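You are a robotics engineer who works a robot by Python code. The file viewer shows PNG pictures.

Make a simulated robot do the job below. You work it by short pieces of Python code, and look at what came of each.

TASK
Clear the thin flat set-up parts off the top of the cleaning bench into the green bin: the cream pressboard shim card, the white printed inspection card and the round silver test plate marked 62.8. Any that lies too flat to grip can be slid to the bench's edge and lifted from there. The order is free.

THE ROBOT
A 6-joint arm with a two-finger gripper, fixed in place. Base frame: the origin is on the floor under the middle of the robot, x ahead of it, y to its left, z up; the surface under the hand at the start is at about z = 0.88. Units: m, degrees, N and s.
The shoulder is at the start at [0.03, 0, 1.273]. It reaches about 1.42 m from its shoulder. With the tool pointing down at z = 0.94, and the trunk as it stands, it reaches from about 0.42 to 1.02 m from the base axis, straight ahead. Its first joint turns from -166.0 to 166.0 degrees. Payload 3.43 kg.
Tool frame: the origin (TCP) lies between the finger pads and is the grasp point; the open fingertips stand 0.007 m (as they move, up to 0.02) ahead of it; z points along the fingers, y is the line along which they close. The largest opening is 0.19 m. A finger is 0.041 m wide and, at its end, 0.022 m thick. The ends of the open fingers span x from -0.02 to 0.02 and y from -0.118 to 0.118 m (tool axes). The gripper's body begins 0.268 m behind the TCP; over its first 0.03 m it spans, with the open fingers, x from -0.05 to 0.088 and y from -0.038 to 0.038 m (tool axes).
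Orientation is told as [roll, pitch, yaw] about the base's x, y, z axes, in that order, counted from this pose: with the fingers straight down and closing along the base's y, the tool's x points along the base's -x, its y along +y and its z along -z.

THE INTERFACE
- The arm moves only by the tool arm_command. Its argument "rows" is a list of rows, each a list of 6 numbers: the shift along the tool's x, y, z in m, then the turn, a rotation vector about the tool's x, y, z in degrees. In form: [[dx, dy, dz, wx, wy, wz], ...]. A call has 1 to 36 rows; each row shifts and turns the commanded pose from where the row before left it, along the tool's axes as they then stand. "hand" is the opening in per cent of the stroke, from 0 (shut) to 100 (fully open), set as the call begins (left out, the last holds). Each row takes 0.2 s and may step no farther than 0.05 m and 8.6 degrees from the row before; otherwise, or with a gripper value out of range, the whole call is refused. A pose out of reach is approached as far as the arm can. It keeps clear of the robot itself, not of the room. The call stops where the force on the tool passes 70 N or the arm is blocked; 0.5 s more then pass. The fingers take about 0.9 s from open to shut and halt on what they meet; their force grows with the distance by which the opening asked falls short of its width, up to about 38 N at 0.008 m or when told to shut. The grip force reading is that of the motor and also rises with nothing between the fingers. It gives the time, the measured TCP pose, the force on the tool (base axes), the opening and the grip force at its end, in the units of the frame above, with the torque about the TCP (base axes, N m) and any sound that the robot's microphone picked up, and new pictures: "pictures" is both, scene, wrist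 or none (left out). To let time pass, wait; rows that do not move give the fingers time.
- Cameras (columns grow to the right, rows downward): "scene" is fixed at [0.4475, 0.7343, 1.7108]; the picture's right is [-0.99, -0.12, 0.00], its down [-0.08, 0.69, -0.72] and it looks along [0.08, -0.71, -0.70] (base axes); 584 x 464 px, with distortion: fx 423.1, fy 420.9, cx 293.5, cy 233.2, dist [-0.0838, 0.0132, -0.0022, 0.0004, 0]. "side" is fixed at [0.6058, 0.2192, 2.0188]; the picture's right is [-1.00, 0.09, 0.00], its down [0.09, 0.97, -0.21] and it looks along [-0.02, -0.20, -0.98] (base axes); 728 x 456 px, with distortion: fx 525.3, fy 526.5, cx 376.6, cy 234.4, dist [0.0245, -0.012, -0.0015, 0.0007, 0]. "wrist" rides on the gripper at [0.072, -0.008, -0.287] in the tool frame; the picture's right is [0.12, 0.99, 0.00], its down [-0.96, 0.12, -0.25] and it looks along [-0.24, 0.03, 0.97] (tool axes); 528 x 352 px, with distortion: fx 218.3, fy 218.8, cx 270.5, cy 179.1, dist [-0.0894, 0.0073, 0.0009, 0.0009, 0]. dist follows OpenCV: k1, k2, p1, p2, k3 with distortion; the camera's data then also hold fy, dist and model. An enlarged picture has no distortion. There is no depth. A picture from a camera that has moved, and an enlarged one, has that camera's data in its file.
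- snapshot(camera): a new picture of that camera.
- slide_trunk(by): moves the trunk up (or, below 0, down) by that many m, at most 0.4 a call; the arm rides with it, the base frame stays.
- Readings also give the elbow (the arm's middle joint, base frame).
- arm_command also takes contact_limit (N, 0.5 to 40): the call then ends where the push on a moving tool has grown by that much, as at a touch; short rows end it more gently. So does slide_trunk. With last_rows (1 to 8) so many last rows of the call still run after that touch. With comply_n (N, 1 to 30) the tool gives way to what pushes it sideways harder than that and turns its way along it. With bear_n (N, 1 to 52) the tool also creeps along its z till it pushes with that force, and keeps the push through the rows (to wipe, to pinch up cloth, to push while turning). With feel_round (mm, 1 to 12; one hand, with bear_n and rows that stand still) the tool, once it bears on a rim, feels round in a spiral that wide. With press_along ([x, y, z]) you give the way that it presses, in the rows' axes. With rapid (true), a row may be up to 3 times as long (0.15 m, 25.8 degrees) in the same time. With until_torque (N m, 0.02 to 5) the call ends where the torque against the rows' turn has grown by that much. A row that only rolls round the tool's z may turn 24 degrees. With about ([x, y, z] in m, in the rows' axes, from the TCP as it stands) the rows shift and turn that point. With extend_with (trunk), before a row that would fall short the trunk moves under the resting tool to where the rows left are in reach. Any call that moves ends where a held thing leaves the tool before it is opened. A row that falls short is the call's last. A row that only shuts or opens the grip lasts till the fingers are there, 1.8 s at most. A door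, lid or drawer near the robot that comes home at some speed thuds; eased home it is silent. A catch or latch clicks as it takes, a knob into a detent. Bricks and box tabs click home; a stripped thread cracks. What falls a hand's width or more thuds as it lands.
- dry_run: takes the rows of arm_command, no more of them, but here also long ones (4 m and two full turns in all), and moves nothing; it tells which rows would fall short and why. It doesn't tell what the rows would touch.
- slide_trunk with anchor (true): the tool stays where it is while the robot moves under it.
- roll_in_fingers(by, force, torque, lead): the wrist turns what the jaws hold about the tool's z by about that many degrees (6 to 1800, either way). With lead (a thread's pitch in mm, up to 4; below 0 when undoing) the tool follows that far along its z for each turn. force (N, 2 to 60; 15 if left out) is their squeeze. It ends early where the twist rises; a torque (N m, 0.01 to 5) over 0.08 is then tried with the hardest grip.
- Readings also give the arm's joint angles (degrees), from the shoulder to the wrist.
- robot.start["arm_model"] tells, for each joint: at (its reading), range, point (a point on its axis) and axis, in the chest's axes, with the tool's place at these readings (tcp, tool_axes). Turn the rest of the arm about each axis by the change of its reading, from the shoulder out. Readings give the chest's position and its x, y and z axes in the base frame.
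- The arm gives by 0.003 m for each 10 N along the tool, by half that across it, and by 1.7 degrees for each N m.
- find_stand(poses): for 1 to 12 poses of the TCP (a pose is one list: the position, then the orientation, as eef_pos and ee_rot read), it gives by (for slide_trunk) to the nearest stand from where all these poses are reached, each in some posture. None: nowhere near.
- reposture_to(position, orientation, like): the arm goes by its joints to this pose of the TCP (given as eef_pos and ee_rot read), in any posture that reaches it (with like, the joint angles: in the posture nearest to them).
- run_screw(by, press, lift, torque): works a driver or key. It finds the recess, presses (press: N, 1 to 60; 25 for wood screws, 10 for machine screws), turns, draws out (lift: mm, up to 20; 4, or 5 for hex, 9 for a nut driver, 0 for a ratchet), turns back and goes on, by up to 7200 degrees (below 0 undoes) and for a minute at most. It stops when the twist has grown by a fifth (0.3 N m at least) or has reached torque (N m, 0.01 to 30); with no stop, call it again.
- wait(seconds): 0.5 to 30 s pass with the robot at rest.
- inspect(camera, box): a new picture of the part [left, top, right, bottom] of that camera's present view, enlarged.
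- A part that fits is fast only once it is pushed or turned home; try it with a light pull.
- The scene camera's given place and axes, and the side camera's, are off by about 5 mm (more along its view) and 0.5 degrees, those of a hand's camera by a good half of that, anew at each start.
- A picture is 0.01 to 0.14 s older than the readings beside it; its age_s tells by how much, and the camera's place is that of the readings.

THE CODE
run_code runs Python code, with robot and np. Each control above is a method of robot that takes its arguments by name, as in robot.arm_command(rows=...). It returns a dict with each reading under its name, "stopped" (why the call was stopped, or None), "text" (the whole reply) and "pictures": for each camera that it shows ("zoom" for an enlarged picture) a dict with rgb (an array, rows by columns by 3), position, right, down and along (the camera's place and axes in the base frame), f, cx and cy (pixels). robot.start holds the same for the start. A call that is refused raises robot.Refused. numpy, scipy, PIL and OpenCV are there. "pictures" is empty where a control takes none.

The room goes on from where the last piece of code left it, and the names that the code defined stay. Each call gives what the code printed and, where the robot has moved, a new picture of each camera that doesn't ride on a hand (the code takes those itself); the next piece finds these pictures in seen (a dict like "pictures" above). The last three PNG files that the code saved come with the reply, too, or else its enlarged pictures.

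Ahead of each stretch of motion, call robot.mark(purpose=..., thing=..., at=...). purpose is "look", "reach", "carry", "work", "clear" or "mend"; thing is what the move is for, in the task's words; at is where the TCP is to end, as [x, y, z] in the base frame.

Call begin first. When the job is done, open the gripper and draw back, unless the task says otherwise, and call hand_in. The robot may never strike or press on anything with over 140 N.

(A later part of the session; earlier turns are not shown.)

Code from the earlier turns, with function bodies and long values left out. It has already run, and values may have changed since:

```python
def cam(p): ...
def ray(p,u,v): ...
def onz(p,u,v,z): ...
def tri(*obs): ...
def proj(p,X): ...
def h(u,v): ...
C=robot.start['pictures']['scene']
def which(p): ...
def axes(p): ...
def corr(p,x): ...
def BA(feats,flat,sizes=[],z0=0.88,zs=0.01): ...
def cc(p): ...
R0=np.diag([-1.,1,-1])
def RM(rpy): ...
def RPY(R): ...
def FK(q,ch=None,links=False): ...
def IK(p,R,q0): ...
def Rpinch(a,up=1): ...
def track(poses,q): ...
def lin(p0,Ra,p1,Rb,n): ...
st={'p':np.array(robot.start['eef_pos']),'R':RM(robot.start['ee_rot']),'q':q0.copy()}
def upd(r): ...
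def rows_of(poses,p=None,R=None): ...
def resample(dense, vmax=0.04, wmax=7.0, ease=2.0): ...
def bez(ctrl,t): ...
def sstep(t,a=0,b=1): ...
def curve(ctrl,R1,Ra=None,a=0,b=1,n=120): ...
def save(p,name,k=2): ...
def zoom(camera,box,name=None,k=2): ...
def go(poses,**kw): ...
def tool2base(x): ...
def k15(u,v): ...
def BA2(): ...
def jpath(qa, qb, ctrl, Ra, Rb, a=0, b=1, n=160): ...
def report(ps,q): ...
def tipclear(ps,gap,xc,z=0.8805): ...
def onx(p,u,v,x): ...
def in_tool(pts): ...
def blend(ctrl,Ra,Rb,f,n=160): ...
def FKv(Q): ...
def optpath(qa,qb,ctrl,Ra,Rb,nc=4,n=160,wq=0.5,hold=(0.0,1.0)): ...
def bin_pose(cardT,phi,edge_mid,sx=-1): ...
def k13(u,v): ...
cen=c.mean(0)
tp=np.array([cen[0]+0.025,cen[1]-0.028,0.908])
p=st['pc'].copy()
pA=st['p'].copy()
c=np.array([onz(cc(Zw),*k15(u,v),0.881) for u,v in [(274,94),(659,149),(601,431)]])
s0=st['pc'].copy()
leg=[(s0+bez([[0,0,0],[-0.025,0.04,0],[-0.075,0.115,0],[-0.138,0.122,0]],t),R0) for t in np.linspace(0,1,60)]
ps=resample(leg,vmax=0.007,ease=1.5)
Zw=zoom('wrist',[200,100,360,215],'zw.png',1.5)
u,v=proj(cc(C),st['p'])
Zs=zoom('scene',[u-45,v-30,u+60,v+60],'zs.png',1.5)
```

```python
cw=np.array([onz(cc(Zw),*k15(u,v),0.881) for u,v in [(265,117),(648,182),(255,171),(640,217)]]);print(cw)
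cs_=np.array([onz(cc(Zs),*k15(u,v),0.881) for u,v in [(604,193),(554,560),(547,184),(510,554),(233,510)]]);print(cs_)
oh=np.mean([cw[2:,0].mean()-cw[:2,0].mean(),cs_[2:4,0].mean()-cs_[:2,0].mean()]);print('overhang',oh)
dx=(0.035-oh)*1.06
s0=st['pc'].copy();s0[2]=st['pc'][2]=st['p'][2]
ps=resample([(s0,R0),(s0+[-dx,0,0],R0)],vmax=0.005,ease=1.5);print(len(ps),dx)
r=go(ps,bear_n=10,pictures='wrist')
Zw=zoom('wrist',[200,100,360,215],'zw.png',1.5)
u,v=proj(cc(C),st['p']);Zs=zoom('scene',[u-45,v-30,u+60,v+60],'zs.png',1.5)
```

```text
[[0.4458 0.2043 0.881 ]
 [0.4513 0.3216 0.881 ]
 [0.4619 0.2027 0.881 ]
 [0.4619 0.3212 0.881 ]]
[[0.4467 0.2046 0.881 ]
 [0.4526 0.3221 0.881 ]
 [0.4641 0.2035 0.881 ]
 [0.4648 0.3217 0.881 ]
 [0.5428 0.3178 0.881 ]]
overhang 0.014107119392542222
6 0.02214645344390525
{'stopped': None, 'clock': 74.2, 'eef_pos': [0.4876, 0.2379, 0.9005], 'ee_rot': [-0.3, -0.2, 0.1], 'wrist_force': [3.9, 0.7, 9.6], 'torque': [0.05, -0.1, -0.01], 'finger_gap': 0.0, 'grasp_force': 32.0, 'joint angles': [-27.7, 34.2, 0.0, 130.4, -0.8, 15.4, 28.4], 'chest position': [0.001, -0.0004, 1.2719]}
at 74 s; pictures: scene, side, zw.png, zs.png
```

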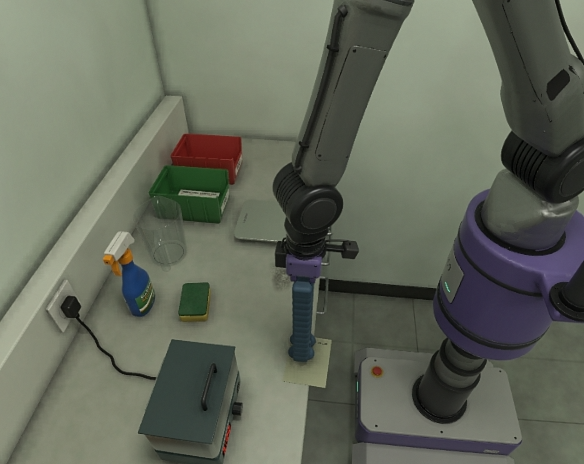

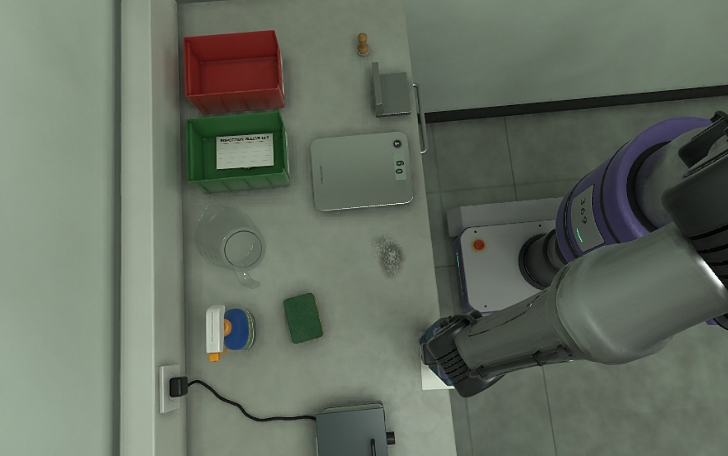

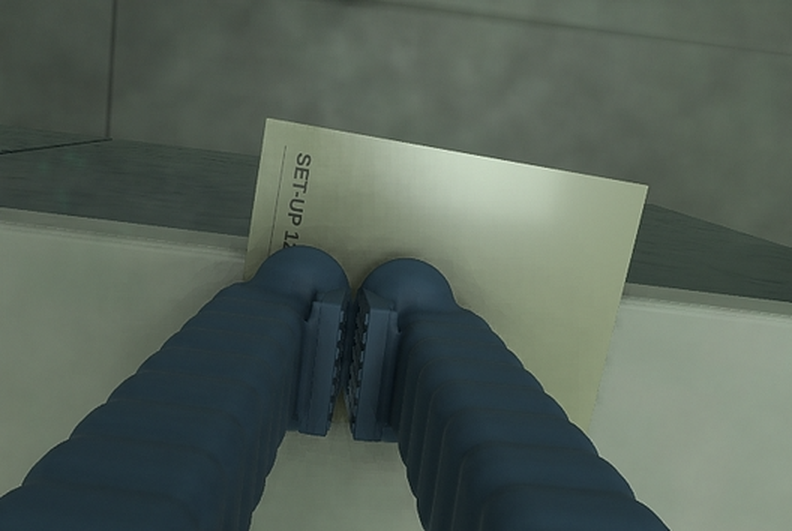

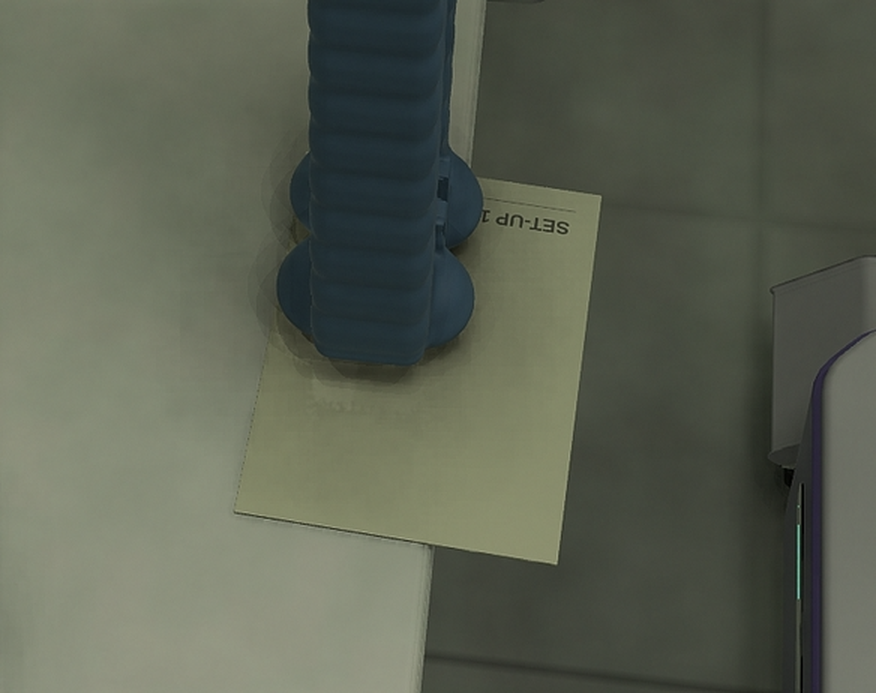

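```python
cs_=np.array([onz(cc(Zs),*k15(u,v),0.881) for u,v in [(602,196),(558,564),(434,546),(234,512)]]);print(cs_)
chest=np.array(st['r']['chest position'])
Rp=Rpinch(-11,-1)
pin=np.array([0.4395,cs_[:2,1].mean(),0.8818])
pre=pin-0.05*Rp[:,2]
qb,e=IK(pre,Rp,[-95,88,0,128,-78,82,125]);print(qb,e)
p=st['pc'].copy();p[2]=0.912
qa,_=IK(p,R0,st['q'])
ctrl=[p,p+[0,0,0.075],[0.39,0.285,0.995],[0.345,0.28,0.93],pre+[-0.02,0,0.0],pre]
d=optpath(qa,qb,ctrl,R0,Rp,wq=0.4)
ps1=resample(d,vmax=0.03,wmax=6.5,ease=2.5);print(len(ps1),tipclear(ps1[2:],0.043,0.426))
Q=report(ps1,qa)
print(robot.dry_run(rows=rows_of([(p,R0)]+ps1,st['pc'],st['Rc']))['text'])
robot.mark(purpose='reach',thing='cream pressboard shim card',at=[float(x) for x in pin])
r=go([(p-[0,0,0.008],R0),(p,R0)])
u,v=proj(cc(C),st['p']);Zs=zoom('scene',[u-45,v-30,u+60,v+60],'zs.png',1)
```

```text
[[0.4244 0.2058 0.881 ]
 [0.4306 0.323  0.881 ]
 [0.465  0.3218 0.881 ]
 [0.5212 0.3183 0.881 ]]
[-97.5961  87.1335   0.     128.6467 -74.7498  79.2141 124.3384] 6.066250622081622e-07
21 0.011566482095942389
[0.487 0.238 0.917] [ 0.   -0.01 -1.  ] [-0.02  1.   -0.01] [-28.  33. 130.  -3.  18.  30.] wr [0.49 0.24 1.33] r 0.54
[0.485 0.239 0.931] [ 0.01 -0.06 -1.  ] [-0.06  1.   -0.06] [-31.  32. 129. -10.  21.  36.] wr [0.48 0.26 1.34] r 0.55
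[0.476 0.243 0.947] [ 0.04 -0.14 -0.99] [-0.12  0.98 -0.15] [-35.  30. 128. -19.  25.  46.] wr [0.46 0.3  1.36] r 0.55
[0.465 0.248 0.958] [ 0.08 -0.22 -0.97] [-0.18  0.96 -0.23] [-40.  30. 128. -27.  29.  54.] wr [0.43 0.34 1.36] r 0.55
[0.451 0.253 0.964] [ 0.13 -0.29 -0.95] [-0.23  0.92 -0.32] [-46.  31. 128. -34.  33.  62.] wr [0.4  0.38 1.36] r 0.55
[0.437 0.258 0.966] [ 0.19 -0.36 -0.91] [-0.26  0.88 -0.4 ] [-51.  32. 129. -39.  36.  69.] wr [0.36 0.41 1.34] r 0.54
[0.424 0.263 0.965] [ 0.26 -0.42 -0.87] [-0.3   0.83 -0.48] [-57.  33. 129. -44.  40.  75.] wr [0.32 0.44 1.33] r 0.54
[0.411 0.267 0.962] [ 0.33 -0.46 -0.82] [-0.32  0.77 -0.56] [-62.  36. 130. -48.  43.  81.] wr [0.28 0.46 1.3 ] r 0.54
[0.4   0.27  0.956] [ 0.4  -0.5  -0.77] [-0.33  0.71 -0.63] [-67.  39. 130. -52.  46.  87.] wr [0.23 0.48 1.28] r 0.53
[0.39  0.273 0.949] [ 0.47 -0.52 -0.71] [-0.34  0.64 -0.69] [-71.  42. 130. -55.  48.  92.] wr [0.19 0.49 1.24] r 0.53
[0.383 0.275 0.94 ] [ 0.55 -0.53 -0.65] [-0.33  0.57 -0.75] [-76.  46. 131. -58.  51.  97.] wr [0.16 0.49 1.21] r 0.52
[0.377 0.276 0.931] [ 0.62 -0.53 -0.58] [-0.32  0.5  -0.8 ] [-80.  50. 131. -60.  54. 101.] wr [0.12 0.5  1.17] r 0.51
[0.374 0.276 0.922] [ 0.69 -0.52 -0.51] [-0.3   0.43 -0.85] [-83.  55. 131. -63.  57. 105.] wr [0.09 0.49 1.13] r 0.5
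[0.372 0.276 0.913] [ 0.75 -0.5  -0.43] [-0.28  0.36 -0.89] [-86.  59. 130. -65.  60. 108.] wr [0.06 0.48 1.09] r 0.49
[0.372 0.276 0.904] [ 0.81 -0.46 -0.36] [-0.24  0.29 -0.93] [-89.  64. 130. -67.  63. 112.] wr [0.04 0.47 1.05] r 0.47
[0.374 0.275 0.897] [ 0.86 -0.42 -0.28] [-0.2   0.22 -0.95] [-92.  69. 130. -69.  66. 115.] wr [0.02 0.45 1.01] r 0.45
[0.377 0.275 0.89 ] [ 0.91 -0.37 -0.2 ] [-0.15  0.16 -0.98] [-94.  74. 129. -70.  69. 118.] wr [0.   0.43 0.98] r 0.43
[0.382 0.274 0.885] [ 0.94 -0.31 -0.13] [-0.1   0.1  -0.99] [-95.  79. 129. -72.  72. 120.] wr [-0.01  0.4   0.94] r 0.4
[0.386 0.274 0.883] [ 0.97 -0.25 -0.06] [-0.05  0.04 -1.  ] [-97.  83. 129. -74.  76. 122.] wr [-0.01  0.38  0.91] r 0.38
[0.389 0.274 0.882] [ 0.98 -0.21 -0.01] [-0.01  0.01 -1.  ] [-97.  86. 129. -74.  78. 124.] wr [-0.02  0.36  0.89] r 0.36
[0.39  0.274 0.882] [ 0.98 -0.19 -0.  ] [-0. -0. -1.] [-98.  87. 129. -75.  79. 124.] wr [-0.02  0.35  0.88] r 0.35
max joint step [5.5 4.9 0.  0.7 9.6 4.4 9.4]
every row is in reach
{'stopped': None, 'clock': 75.1, 'eef_pos': [0.4867, 0.2384, 0.9094], 'ee_rot': [-0.2, 0.2, 0.0], 'wrist_force': [0.4, -0.9, 0.8], 'torque': [-0.03, 0.02, 0.0], 'finger_gap': 0.0, 'grasp_force': 35.2, 'joint angles': [-27.7, 33.2, 0.0, 130.2, -0.7, 16.7, 28.3], 'chest position': [0.0013, -0.0001, 1.2719]}
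at 75 s; pictures: scene, side, zs.png
```

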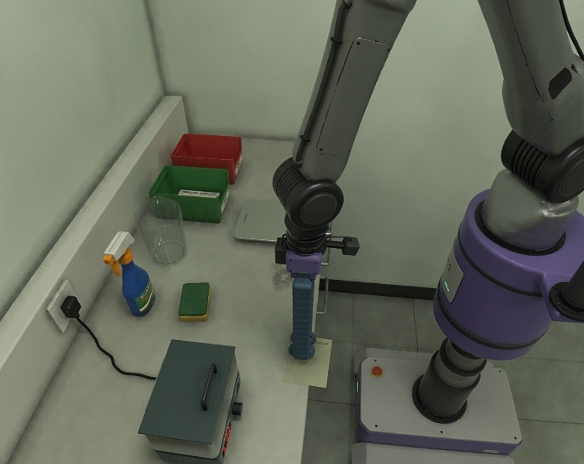

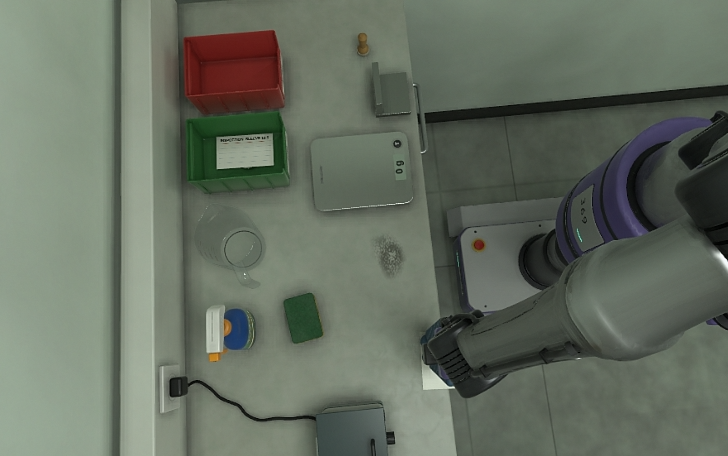

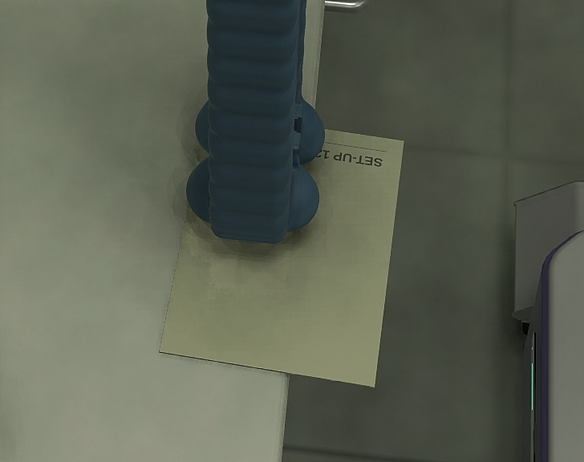

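```python
r=go(ps1,hand=22,pictures='wrist')
Zs=zoom('scene',[260,315,380,410],'zs.png',1.5)
Zw=zoom('wrist',[215,120,335,220],'zw.png',1.5)
```

```text
{'stopped': None, 'clock': 79.7, 'eef_pos': [0.3902, 0.2737, 0.8798], 'ee_rot': [-90.1, -0.3, 78.9], 'wrist_force': [1.0, -0.3, 0.5], 'torque': [-0.02, -0.02, -0.01], 'finger_gap': 0.0416, 'grasp_force': 0.0, 'joint angles': [-97.6, 87.2, 0.0, 128.5, -74.5, 79.3, 124.5], 'chest position': [0.0004, -0.0002, 1.2719]}
at 80 s; pictures: scene, side, zs.png, zw.png
```

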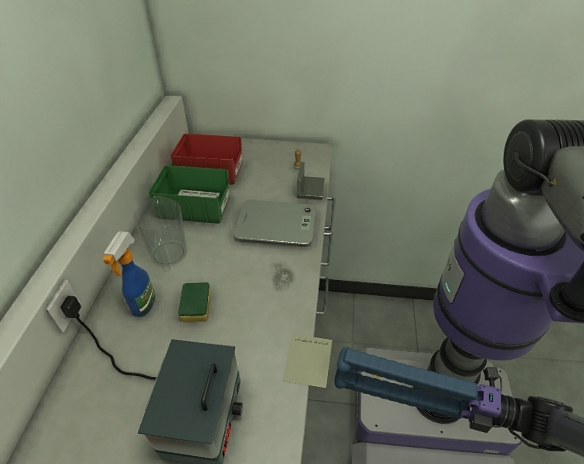

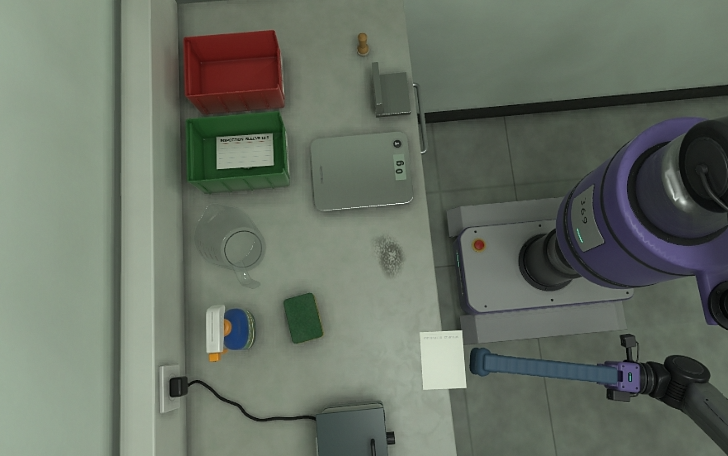

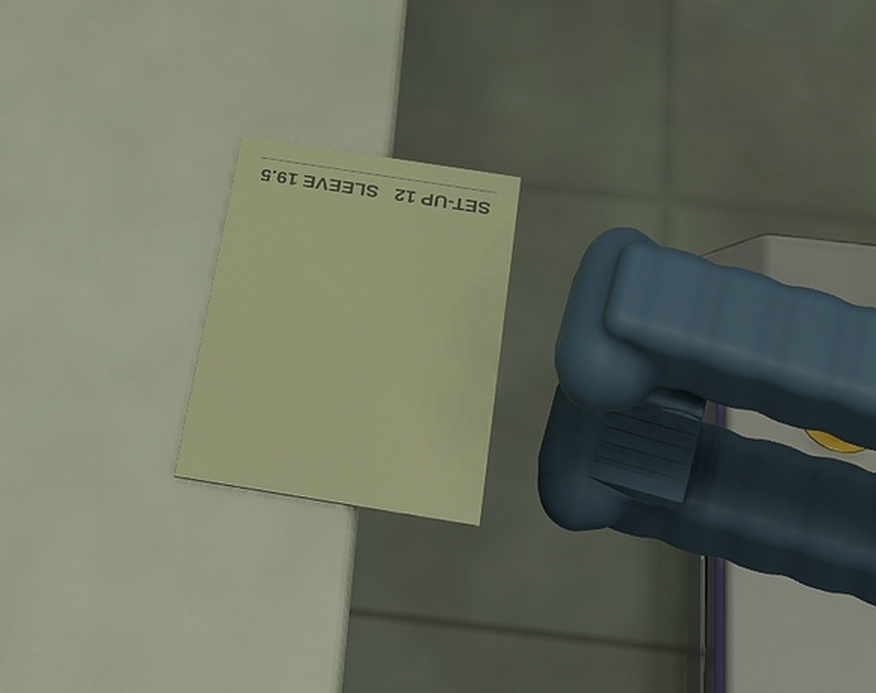

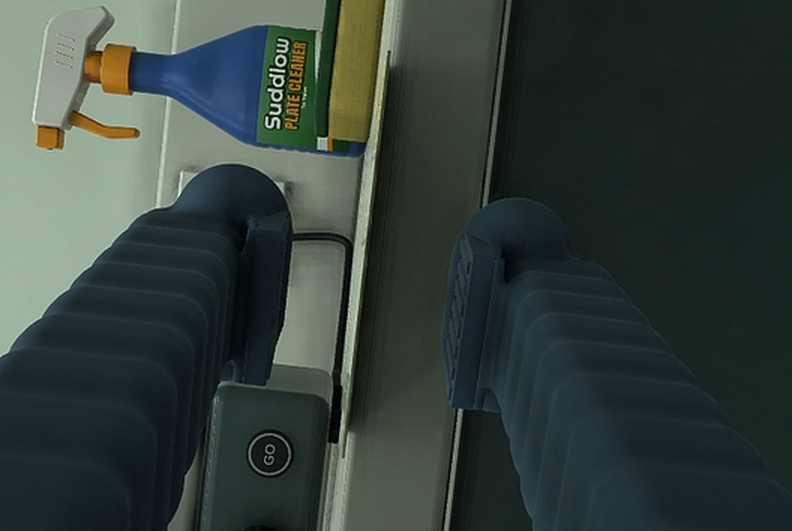

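```python
shc=np.array([onz(cc(Zs),*k15(u,v),0.8812) for u,v in [(241,137),(521,177),(479,525),(174,476)]]);print(shc)
print('card edge',onx(cc(Zw),*k15(389,52),shc[1,0]),onx(cc(Zw),*k15(344,456),shc[2,0]))
err=st['p']-st['pc'];print(err)
tgt=np.array([0.4385,shc[1:3,1].mean(),0.8813])-err
p=st['pc'].copy()
mid=p+(tgt-p)*np.array([0.75,0.75,1.0])
r=go([(p+(mid-p)*s,Rp) for s in (0.2,0.55,0.85,1)])
r=go([(mid+(tgt-mid)*s,Rp) for s in (0.3,0.6,0.85,1)],contact_limit=2.5,pictures='wrist')
Zw0=zoom('wrist',[215,120,335,220],'zw0.png',1.2)
if r['stopped'] is None and 0.8803<st['p'][2]<0.884:
    r=go([(st['pc'].copy(),Rp)]*3,hand=0,pictures='wrist')
    Zs=zoom('scene',[260,315,380,410],'zs.png',1.5)
    Zw=zoom('wrist',[215,120,335,220],'zw.png',1.2)
```

```text
[[0.5139 0.2011 0.8812]
 [0.4232 0.2056 0.8812]
 [0.4296 0.3231 0.8812]
 [0.52   0.3183 0.8812]]
card edge [0.4232 0.2063 0.881 ] [0.4296 0.323  0.8809]
[-0.0002 -0.0003 -0.002 ]
{'stopped': None, 'clock': 80.8, 'eef_pos': [0.4257, 0.2653, 0.8806], 'ee_rot': [-90.0, -0.2, 78.8], 'wrist_force': [0.1, 1.0, 0.1], 'torque': [0.01, 0.03, 0.02], 'finger_gap': 0.0416, 'grasp_force': 0.1, 'joint angles': [-91.9, 87.7, 0.0, 129.6, -79.5, 82.2, 126.8], 'chest position': [0.0001, 0.0006, 1.2712]}
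{'stopped': None, 'clock': 82.0, 'eef_pos': [0.4388, 0.264, 0.8803], 'ee_rot': [-90.0, -0.2, 78.8], 'wrist_force': [-0.4, -0.3, 0.2], 'torque': [-0.01, -0.06, 0.01], 'finger_gap': 0.0416, 'grasp_force': 0.1, 'joint angles': [-89.8, 87.8, 0.0, 129.8, -81.2, 83.4, 127.4], 'chest position': [0.0003, 0.0006, 1.2712]}
at 82 s; pictures: scene, side, zw0.png
```

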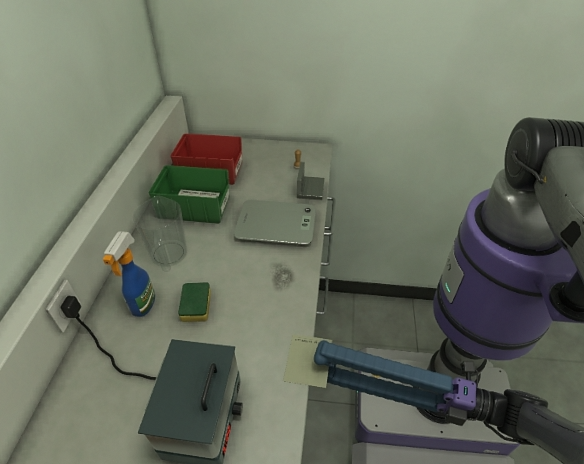

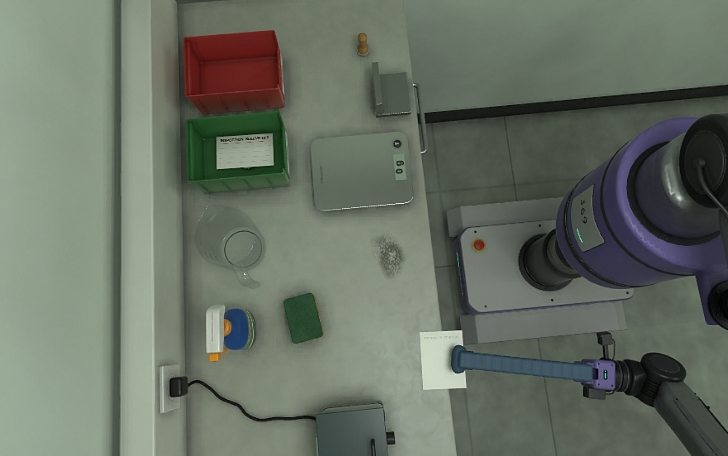

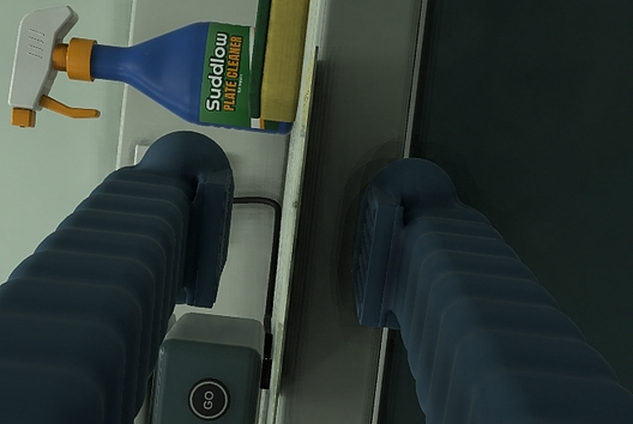

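```python
p=st['pc']+[0,0,0.0015]
r=go([(p,Rp)]*4,hand=0,pictures='wrist')
Zs=zoom('scene',[260,315,380,410],'zs.png',1.5)
Zw=zoom('wrist',[215,120,335,220],'zw.png',1.2)
```

```text
{'stopped': None, 'clock': 82.8, 'eef_pos': [0.4392, 0.2643, 0.8825], 'ee_rot': [-90.0, -0.2, 78.8], 'wrist_force': [0.6, 0.0, -0.4], 'torque': [-0.02, 0.0, -0.02], 'finger_gap': 0.001, 'grasp_force': 31.8, 'joint angles': [-89.8, 87.6, 0.0, 130.0, -81.2, 83.4, 127.3], 'chest position': [0.0001, 0.0007, 1.2712]}
  ! mean force: [0.44, 0.09, 0.3]
at 83 s; pictures: scene, side, zs.png, zw.png
```

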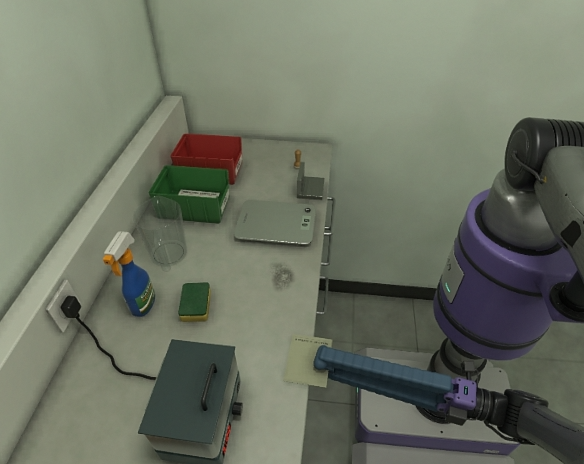

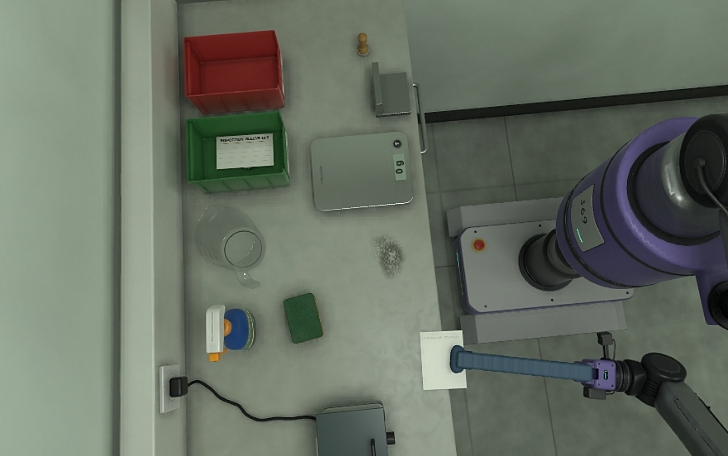

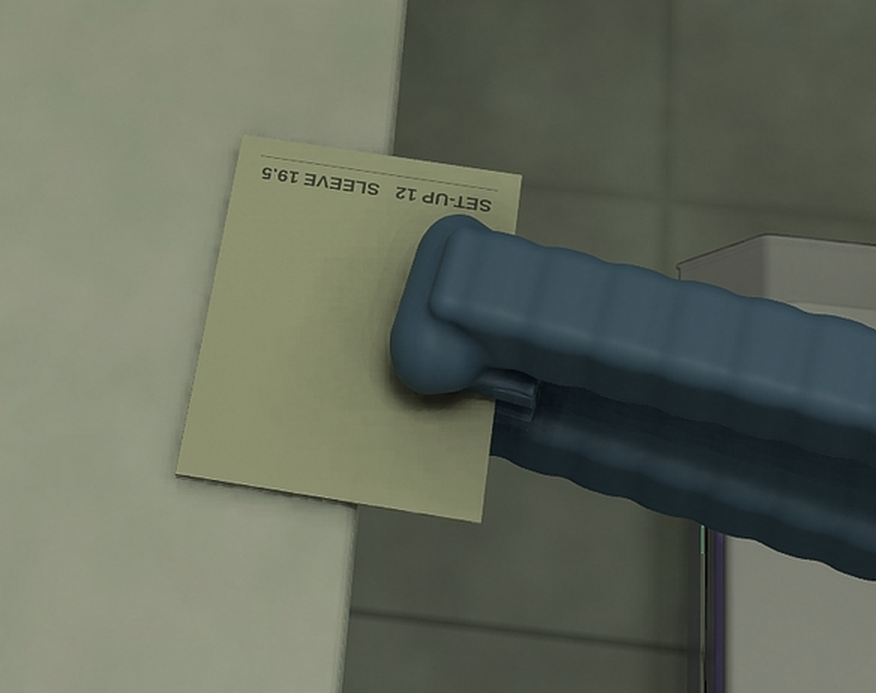

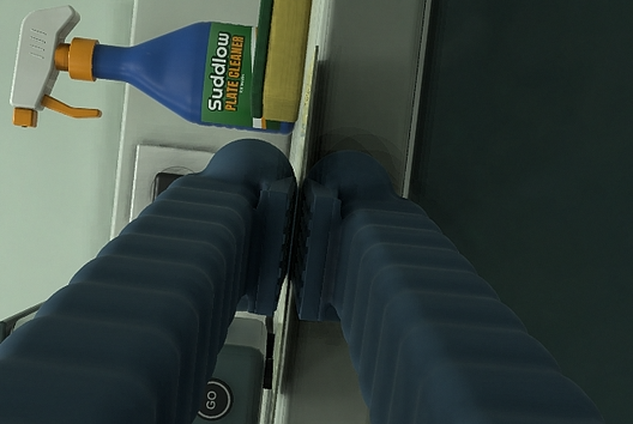

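```python
shc=np.array([onz(cc(Zs),*k15(u,v),0.8828) for u,v in [(243,134),(522,175),(481,522),(176,474)]]);print(shc)
cardT=in_tool(shc);print(cardT)
Zt=zoom('side',[180,100,300,200],'zt.png',1.5)
Zs2=zoom('scene',[140,150,240,230],'zs.png',1.5)
```

```text
[[0.5132 0.2009 0.8828]
 [0.4229 0.2058 0.8828]
 [0.4291 0.3229 0.8828]
 [0.5193 0.3184 0.8828]]
[[ 0.0478 -0.0005  0.0849]
 [ 0.0605 -0.0005 -0.0046]
 [-0.0555 -0.0001 -0.0213]
 [-0.0687 -0.0001  0.0681]]
at 83 s; pictures: zt.png, zs.png
```

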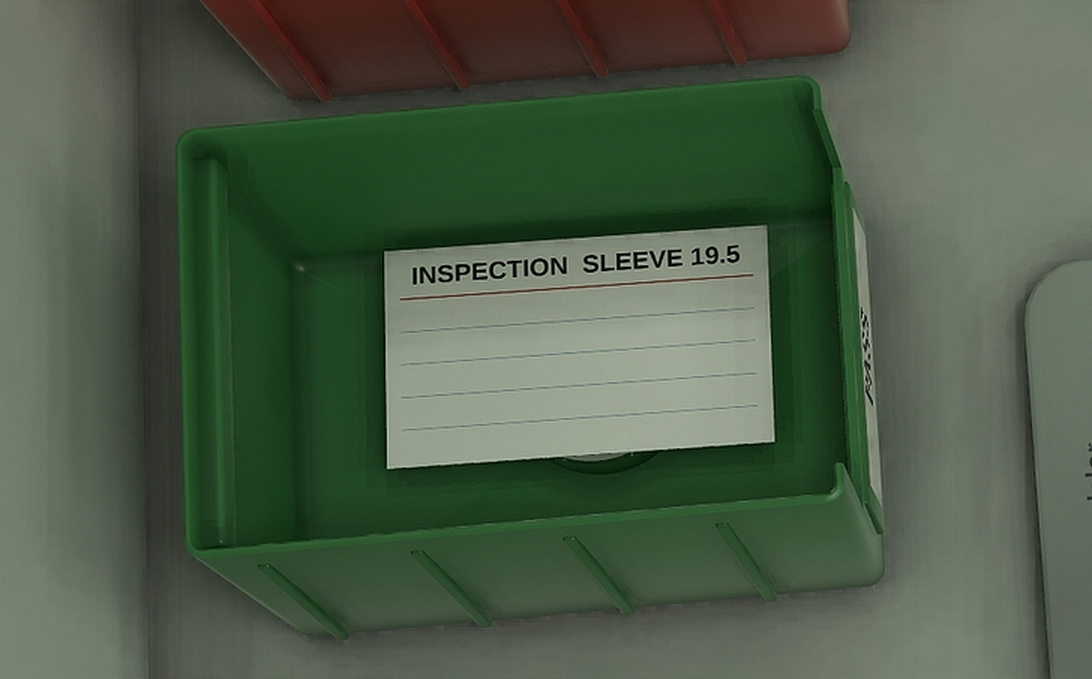

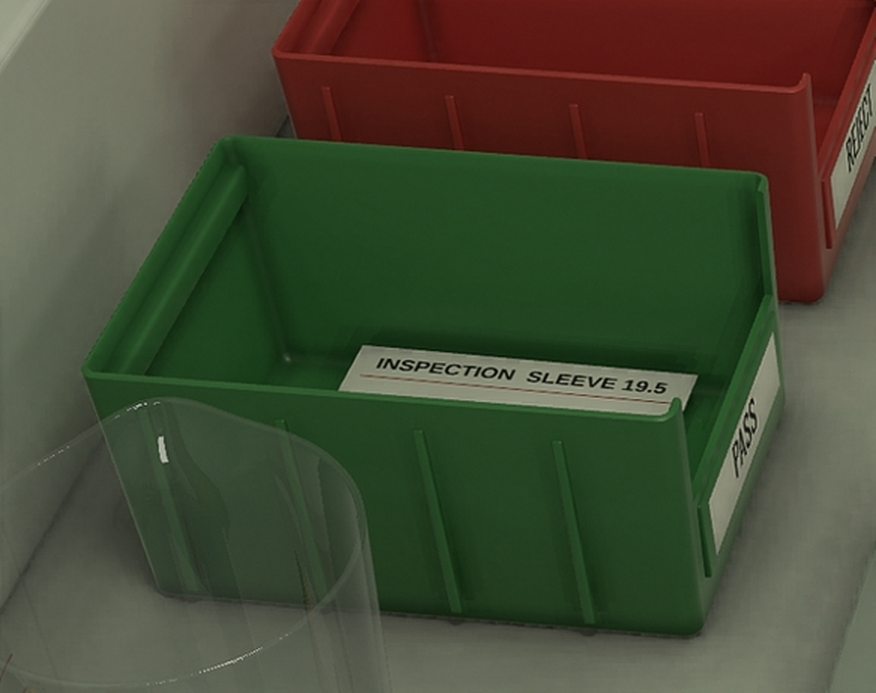

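```python
print(tri((cc(Zt),*k15(384,251)),(cc(Zs2),*k15(362,346))),tri((cc(Zt),*k15(767,225)),(cc(Zs2),*k15(698,375))))
pb,Rb=bin_pose(cardT,-25,[0.861,-0.252,0.898]);print(pb,RPY(Rb))
over=pb+[0,0,0.105]
p0=st['pc'].copy();p=p0+[-0.004,0,0.03]
qa,_=IK(p,Rp,st['q']);qb,e=IK(over,Rb,[2,55,0,60,-30,60,15]);print(qb,e,FK(qb,links=True)[2][5])
ctrl=[p,p+[0.0,0,0.10],[0.54,0.20,1.08],[0.68,-0.08,1.14],[0.80,-0.23,1.17],over+[0,0,0.06],over]
d=optpath(qa,qb,ctrl,Rp,Rb,wq=0.3)
lift=[(p0+(p-p0)*s,Rp) for s in (0.15,0.5,1.0)]
ps2=resample([(p0,Rp)]+lift+d[1:],vmax=0.038,wmax=6.2,ease=3);print(len(ps2))
Q=report(ps2,st['q'])
for pp,RR in ps2[::2]:
    c=pp+cardT@RR.T;print(c.min(0).round(3),c.max(0).round(3))
dr=robot.dry_run(rows=rows_of(ps2,st['pc'],st['Rc']))['text'];print(dr)
if 'every row is in reach' in dr and Q[:,3].max()<140:
    robot.mark(purpose='carry',thing='cream pressboard shim card',at=[float(x) for x in pb])
    r=go(ps2,pictures='wrist');save(r['pictures']['wrist'],'w.png')
    Zs=zoom('scene',[120,110,260,240],'zs.png',1.5)
    print([ (proj(cc(Zs),tool2base(c))*1.5).round() for c in cardT])
```

```text
(array([ 0.9246, -0.2742,  0.8966]), [5.867624863768556e-05, 5.8676248637576204e-05]) (array([ 0.7973, -0.2712,  0.8969]), [6.377264624234155e-05, 6.377264624205745e-05])
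[ 0.8616 -0.2191  0.9678] [-25.2522   7.3804  -3.6858]
[  2.9063  52.9733   0.      61.387  -26.0931  75.042    8.0707] 9.594083740681529e-08 [ 0.9212 -0.0455  1.4451]
27
[0.438 0.265 0.891] [ 0.98 -0.19  0.  ] [ 0.  0. -1.] [-90.  87. 131. -81.  83. 127.] wr [0.03 0.34 0.89] r 0.35
[0.436 0.265 0.909] [ 0.98 -0.19  0.  ] [ 0.  0. -1.] [-90.  85. 133. -81.  83. 127.] wr [0.03 0.34 0.91] r 0.34
[0.436 0.264 0.932] [ 0.97 -0.25 -0.02] [-0.01  0.02 -1.  ] [-89.  81. 133. -79.  81. 124.] wr [0.03 0.37 0.94] r 0.37
[0.443 0.258 0.956] [ 0.94 -0.34 -0.06] [-0.04  0.05 -1.  ] [-87.  75. 133. -77.  79. 119.] wr [0.05 0.4  0.98] r 0.4
[0.454 0.248 0.978] [ 0.9  -0.42 -0.11] [-0.08  0.09 -0.99] [-83.  69. 133. -75.  77. 114.] wr [0.08 0.42 1.02] r 0.43
[0.469 0.232 0.999] [ 0.85 -0.5  -0.16] [-0.11  0.13 -0.99] [-79.  63. 134. -74.  76. 110.] wr [0.12 0.44 1.07] r 0.45
[0.488 0.211 1.018] [ 0.8  -0.56 -0.22] [-0.14  0.17 -0.97] [-74.  58. 134. -74.  74. 105.] wr [0.16 0.44 1.11] r 0.47
[0.508 0.186 1.036] [ 0.74 -0.62 -0.27] [-0.17  0.22 -0.96] [-69.  53. 134. -73.  72. 100.] wr [0.2  0.44 1.15] r 0.49
[0.529 0.16  1.05 ] [ 0.68 -0.66 -0.31] [-0.18  0.26 -0.95] [-64.  49. 133. -73.  71.  96.] wr [0.25 0.43 1.18] r 0.5
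[0.55  0.133 1.063] [ 0.63 -0.7  -0.35] [-0.2   0.29 -0.94] [-58.  46. 133. -73.  70.  92.] wr [0.29 0.42 1.21] r 0.51
[0.571 0.105 1.075] [ 0.57 -0.72 -0.39] [-0.2   0.33 -0.92] [-53.  43. 132. -73.  69.  87.] wr [0.33 0.41 1.24] r 0.52
[0.591 0.077 1.086] [ 0.52 -0.75 -0.42] [-0.21  0.37 -0.91] [-48.  41. 130. -73.  68.  83.] wr [0.38 0.39 1.26] r 0.54
[0.612 0.049 1.095] [ 0.47 -0.76 -0.45] [-0.21  0.4  -0.89] [-43.  39. 128. -72.  67.  78.] wr [0.42 0.36 1.28] r 0.55
[0.633 0.02  1.104] [ 0.42 -0.77 -0.48] [-0.21  0.43 -0.88] [-38.  37. 126. -72.  66.  73.] wr [0.46 0.34 1.3 ] r 0.57
[ 0.655 -0.009  1.111] [ 0.37 -0.78 -0.5 ] [-0.2   0.46 -0.86] [-34.  36. 123. -71.  65.  68.] wr [0.5  0.32 1.32] r 0.59
[ 0.676 -0.037  1.118] [ 0.32 -0.78 -0.53] [-0.2   0.49 -0.85] [-29.  36. 120. -69.  64.  63.] wr [0.54 0.29 1.34] r 0.61
[ 0.698 -0.066  1.124] [ 0.28 -0.78 -0.56] [-0.19  0.53 -0.83] [-25.  35. 116. -68.  63.  58.] wr [0.58 0.26 1.36] r 0.64
[ 0.72  -0.094  1.129] [ 0.23 -0.78 -0.59] [-0.18  0.56 -0.81] [-21.  36. 112. -66.  62.  52.] wr [0.62 0.23 1.37] r 0.66
[ 0.744 -0.122  1.133] [ 0.19 -0.76 -0.62] [-0.17  0.6  -0.79] [-17.  36. 107. -63.  62.  46.] wr [0.67 0.19 1.39] r 0.69
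[ 0.768 -0.15   1.135] [ 0.15 -0.74 -0.65] [-0.15  0.64 -0.76] [-13.  37. 102. -59.  62.  40.] wr [0.71 0.16 1.41] r 0.73
[ 0.793 -0.176  1.134] [ 0.1  -0.71 -0.69] [-0.13  0.68 -0.72] [-10.  39.  95. -55.  62.  34.] wr [0.75 0.12 1.42] r 0.76
[ 0.82  -0.199  1.128] [ 0.05 -0.67 -0.74] [-0.1   0.74 -0.67] [ -6.  41.  87. -48.  63.  26.] wr [0.8  0.08 1.44] r 0.8
[ 0.842 -0.213  1.116] [-0.  -0.6 -0.8] [-0.07  0.8  -0.6 ] [ -3.  45.  79. -41.  65.  19.] wr [0.84 0.04 1.45] r 0.84
[ 0.855 -0.218  1.1  ] [-0.06 -0.53 -0.84] [-0.04  0.85 -0.53] [ -0.  48.  72. -35.  69.  14.] wr [0.88 0.   1.45] r 0.88
[ 0.86  -0.219  1.085] [-0.1  -0.47 -0.88] [-0.02  0.88 -0.47] [  2.  51.  66. -30.  72.  10.] wr [ 0.9  -0.02  1.45] r 0.9
[ 0.862 -0.219  1.076] [-0.13 -0.43 -0.89] [-0.    0.9  -0.43] [  3.  52.  62. -27.  74.   9.] wr [ 0.92 -0.04  1.45] r 0.92
[ 0.862 -0.219  1.073] [-0.14 -0.42 -0.9 ] [ 0.    0.91 -0.42] [  3.  53.  61. -26.  75.   8.] wr [ 0.92 -0.05  1.45] r 0.92
max joint step [5.3 6.  0.  8.3 7.  3.4 7.5]
[0.422 0.201 0.891] [0.518 0.323 0.891]
[0.416 0.196 0.931] [0.519 0.323 0.934]
[0.424 0.169 0.968] [0.545 0.307 0.983]
[0.449 0.124 0.998] [0.582 0.268 1.026]
[0.483 0.07  1.022] [0.624 0.213 1.06 ]
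[0.52  0.015 1.041] [0.664 0.154 1.086]
[ 0.558 -0.041  1.056] [0.703 0.093 1.106]
[ 0.598 -0.095  1.068] [0.742 0.031 1.123]
[ 0.64  -0.149  1.077] [ 0.782 -0.031  1.136]
[ 0.684 -0.199  1.082] [ 0.823 -0.092  1.145]
[ 0.733 -0.244  1.077] [ 0.868 -0.151  1.147]
[ 0.782 -0.267  1.051] [ 0.91  -0.197  1.13 ]
[ 0.801 -0.258  1.016] [ 0.922 -0.211  1.098]
[ 0.802 -0.252  1.003] [ 0.92  -0.214  1.085]
every row is in reach
{'stopped': None, 'clock': 88.6, 'eef_pos': [0.8608, -0.2196, 1.0702], 'ee_rot': [-25.5, 7.3, -3.6], 'wrist_force': [-0.3, 0.3, -0.6], 'torque': [0.04, -0.01, -0.01], 'finger_gap': 0.001, 'grasp_force': 32.6, 'joint angles': [2.9, 52.7, 0.0, 61.9, -26.4, 74.7, 8.3], 'chest position': [0.0025, -0.0008, 1.2717]}
[array([562., 318.]), array([522., 230.]), array([304., 216.]), array([358., 304.])]
at 89 s; pictures: scene, side, w.png, zs.png
```

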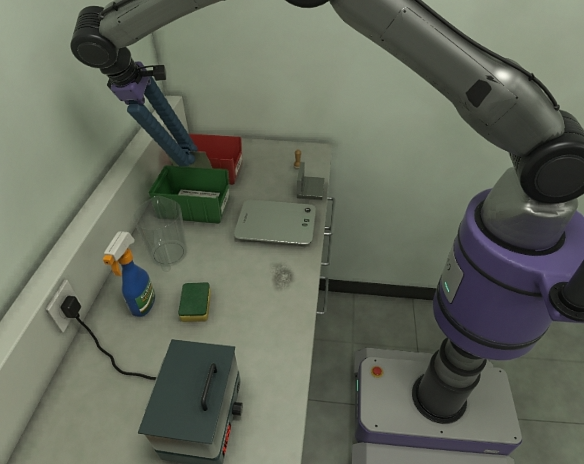

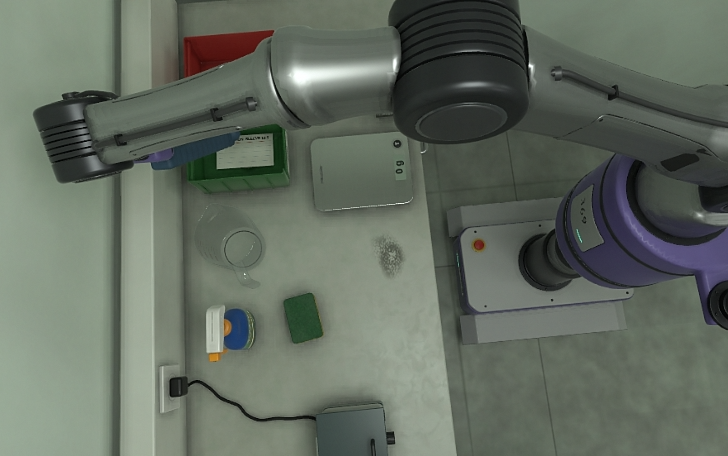

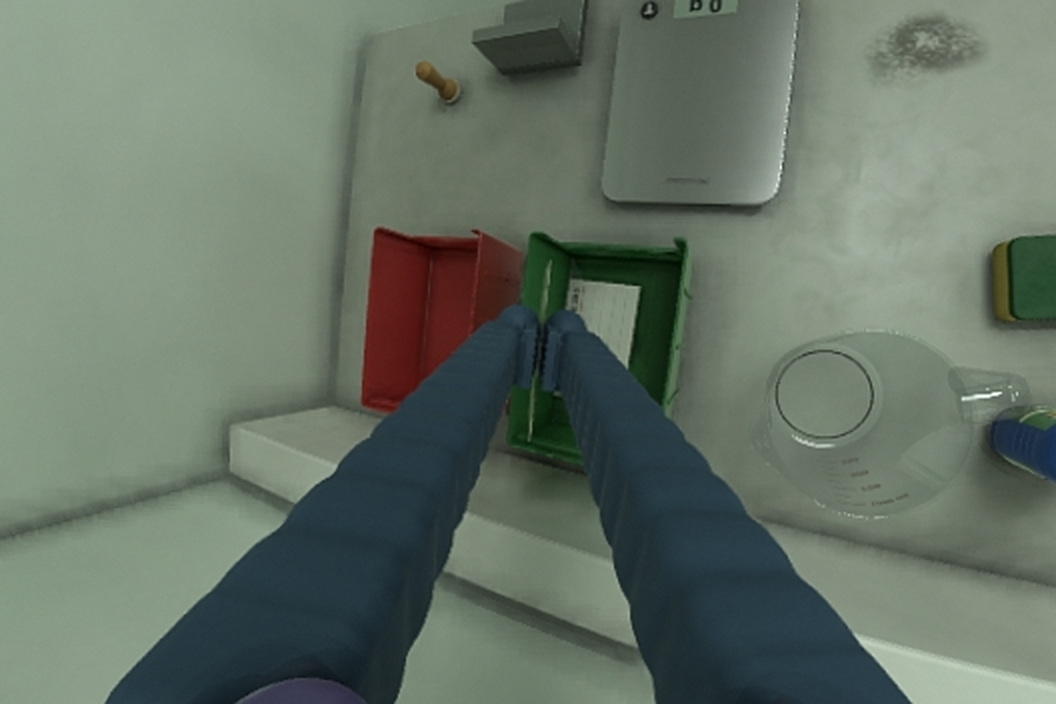

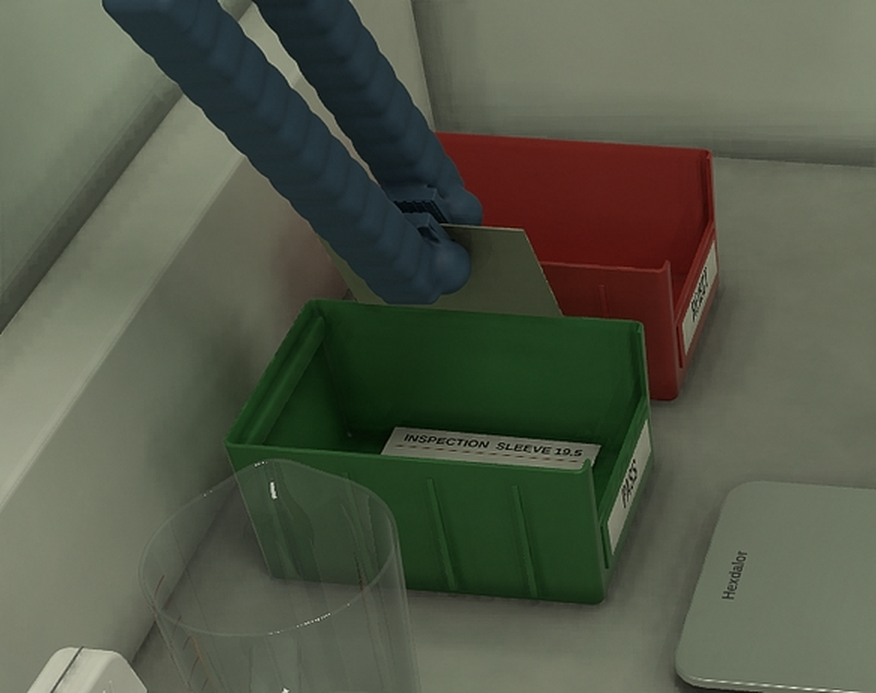

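```python
p=st['pc'].copy();tg=pb+[0,0,0.0035]
r=go(resample(curve([p,tg+[0,0,0.018]],Rb,Ra=Rb),vmax=0.03,ease=1.5))
r=go([(tg+[0,0,z],Rb) for z in (0.013,0.008,0.004,0.0)],contact_limit=2,pictures='wrist')
Zw0=zoom('wrist',[195,110,345,240],'zw0.png',1.3)
if st['p'][2]<0.976 and r['finger_gap']>0.0006:
    p=st['pc'].copy();up=-Rb[:,2]*0.6+np.array([0,0,0.4])
    robot.mark(purpose='clear',thing='cream pressboard shim card',at=[float(x) for x in p+up*0.07])
    r=go([(p,Rb)]*2+[(p+up*s,Rb) for s in (0.004,0.014,0.032,0.054,0.07)],hand=10,pictures='wrist')
    Zw=zoom('wrist',[195,110,345,240],'zw.png',1.3)
    Zs=zoom('scene',[120,120,260,240],'zs.png',1.3)
```

```text
{'stopped': None, 'clock': 90.2, 'eef_pos': [0.8618, -0.2201, 0.987], 'ee_rot': [-25.2, 7.4, -3.6], 'wrist_force': [-0.2, -0.8, 0.3], 'torque': [0.02, 0.02, -0.03], 'finger_gap': 0.001, 'grasp_force': 31.7, 'joint angles': [3.0, 56.7, 0.0, 64.8, -27.1, 68.5, 11.3], 'chest position': [0.0026, -0.0008, 1.2717]}
{'stopped': None, 'clock': 91.4, 'eef_pos': [0.8626, -0.22, 0.9691], 'ee_rot': [-25.1, 7.5, -3.6], 'wrist_force': [-0.5, -0.6, -1.0], 'torque': [0.0, 0.01, 0.02], 'finger_gap': 0.001, 'grasp_force': 33.0, 'joint angles': [3.0, 57.7, 0.0, 65.1, -27.3, 67.3, 11.9], 'chest position': [0.0028, -0.0008, 1.2717]}
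{'stopped': None, 'clock': 93.5, 'eef_pos': [0.8679, -0.2025, 1.0331], 'ee_rot': [-25.0, 7.5, -3.6], 'wrist_force': [1.0, -1.2, 0.1], 'torque': [0.02, 0.0, -0.05], 'finger_gap': 0.0185, 'grasp_force': 0.1, 'joint angles': [1.9, 55.0, 0.0, 61.8, -26.0, 73.1, 9.9], 'chest position': [0.0028, -0.0009, 1.2717]}
at 93 s; pictures: scene, side, zw0.png, zw.png, zs.png
```

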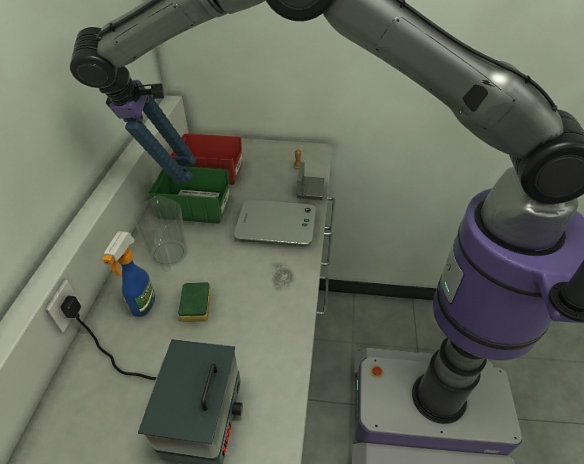

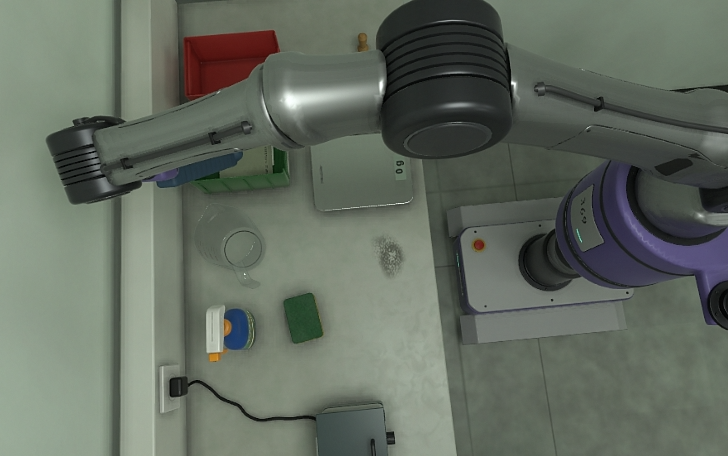

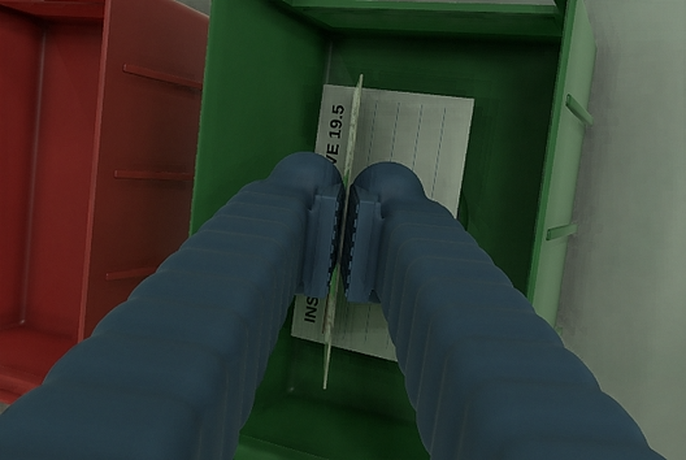

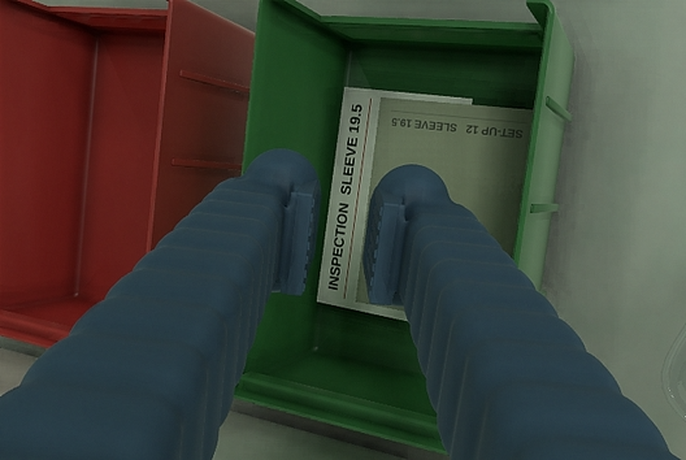

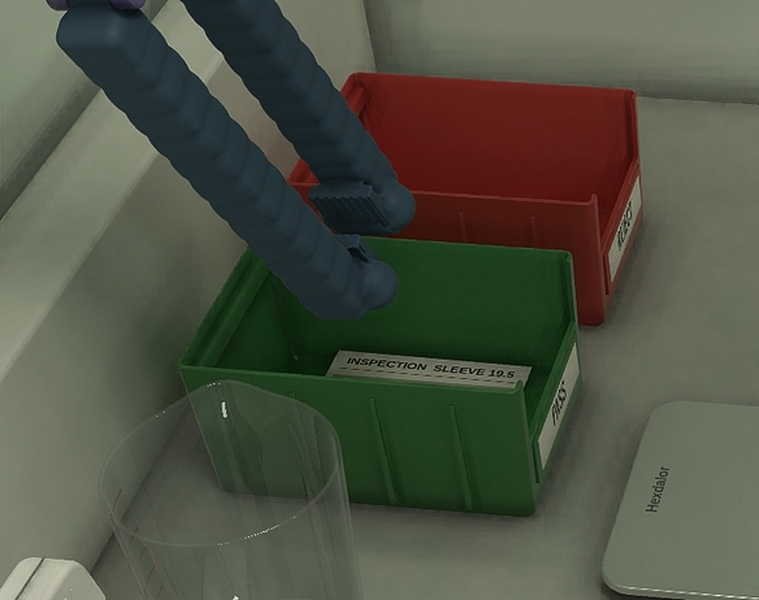

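```python
end=np.array([0.68,-0.10,1.21])
robot.mark(purpose='clear',thing='green bin',at=[float(x) for x in end])
p=st['pc'].copy()
ps=resample(curve([p,p+[-0.01,0.01,0.09],[0.77,-0.16,1.19],end],R0,Ra=Rb),vmax=0.04,wmax=6,ease=2)
print(np.array([x[0] for x in ps]))
r=go(ps[:4])
r=go(ps[4:],hand=100,pictures='wrist');save(r['pictures']['wrist'],'w.png')
Zt=zoom('side',[180,100,300,200],'zt.png',1.3)
Zw=zoom('wrist',[170,130,290,230],'zw.png',1.5)
```

```text
[[ 0.8664 -0.2004  1.046 ]
 [ 0.8595 -0.1962  1.0722]
 [ 0.8437 -0.1884  1.1042]
 [ 0.8223 -0.1783  1.132 ]
 [ 0.797  -0.1662  1.1554]
 [ 0.7692 -0.1522  1.1746]
 [ 0.74   -0.1365  1.1899]
 [ 0.7101 -0.1191  1.2017]
 [ 0.6875 -0.1049  1.2082]
 [ 0.68   -0.1     1.21  ]]
{'stopped': None, 'clock': 95.5, 'eef_pos': [0.8226, -0.1789, 1.1292], 'ee_rot': [-15.9, 5.0, -2.1], 'wrist_force': [-0.7, 0.4, -0.2], 'torque': [0.0, 0.0, 0.01], 'finger_gap': 0.0185, 'grasp_force': 0.0, 'joint angles': [4.6, 42.7, 0.0, 71.0, -17.0, 71.2, 3.1], 'chest position': [0.0022, -0.0008, 1.2717]}
{'stopped': None, 'clock': 97.8, 'eef_pos': [0.6791, -0.1, 1.2062], 'ee_rot': [-0.2, 0.1, -0.2], 'wrist_force': [-0.1, 0.7, 0.4], 'torque': [0.01, 0.02, 0.0], 'finger_gap': 0.1901, 'grasp_force': 0.1, 'joint angles': [8.8, 22.0, 0.0, 95.8, -0.1, 62.2, -8.5], 'chest position': [0.001, 0.0001, 1.2709]}
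at 98 s; pictures: scene, side, w.png, zt.png, zw.png
```

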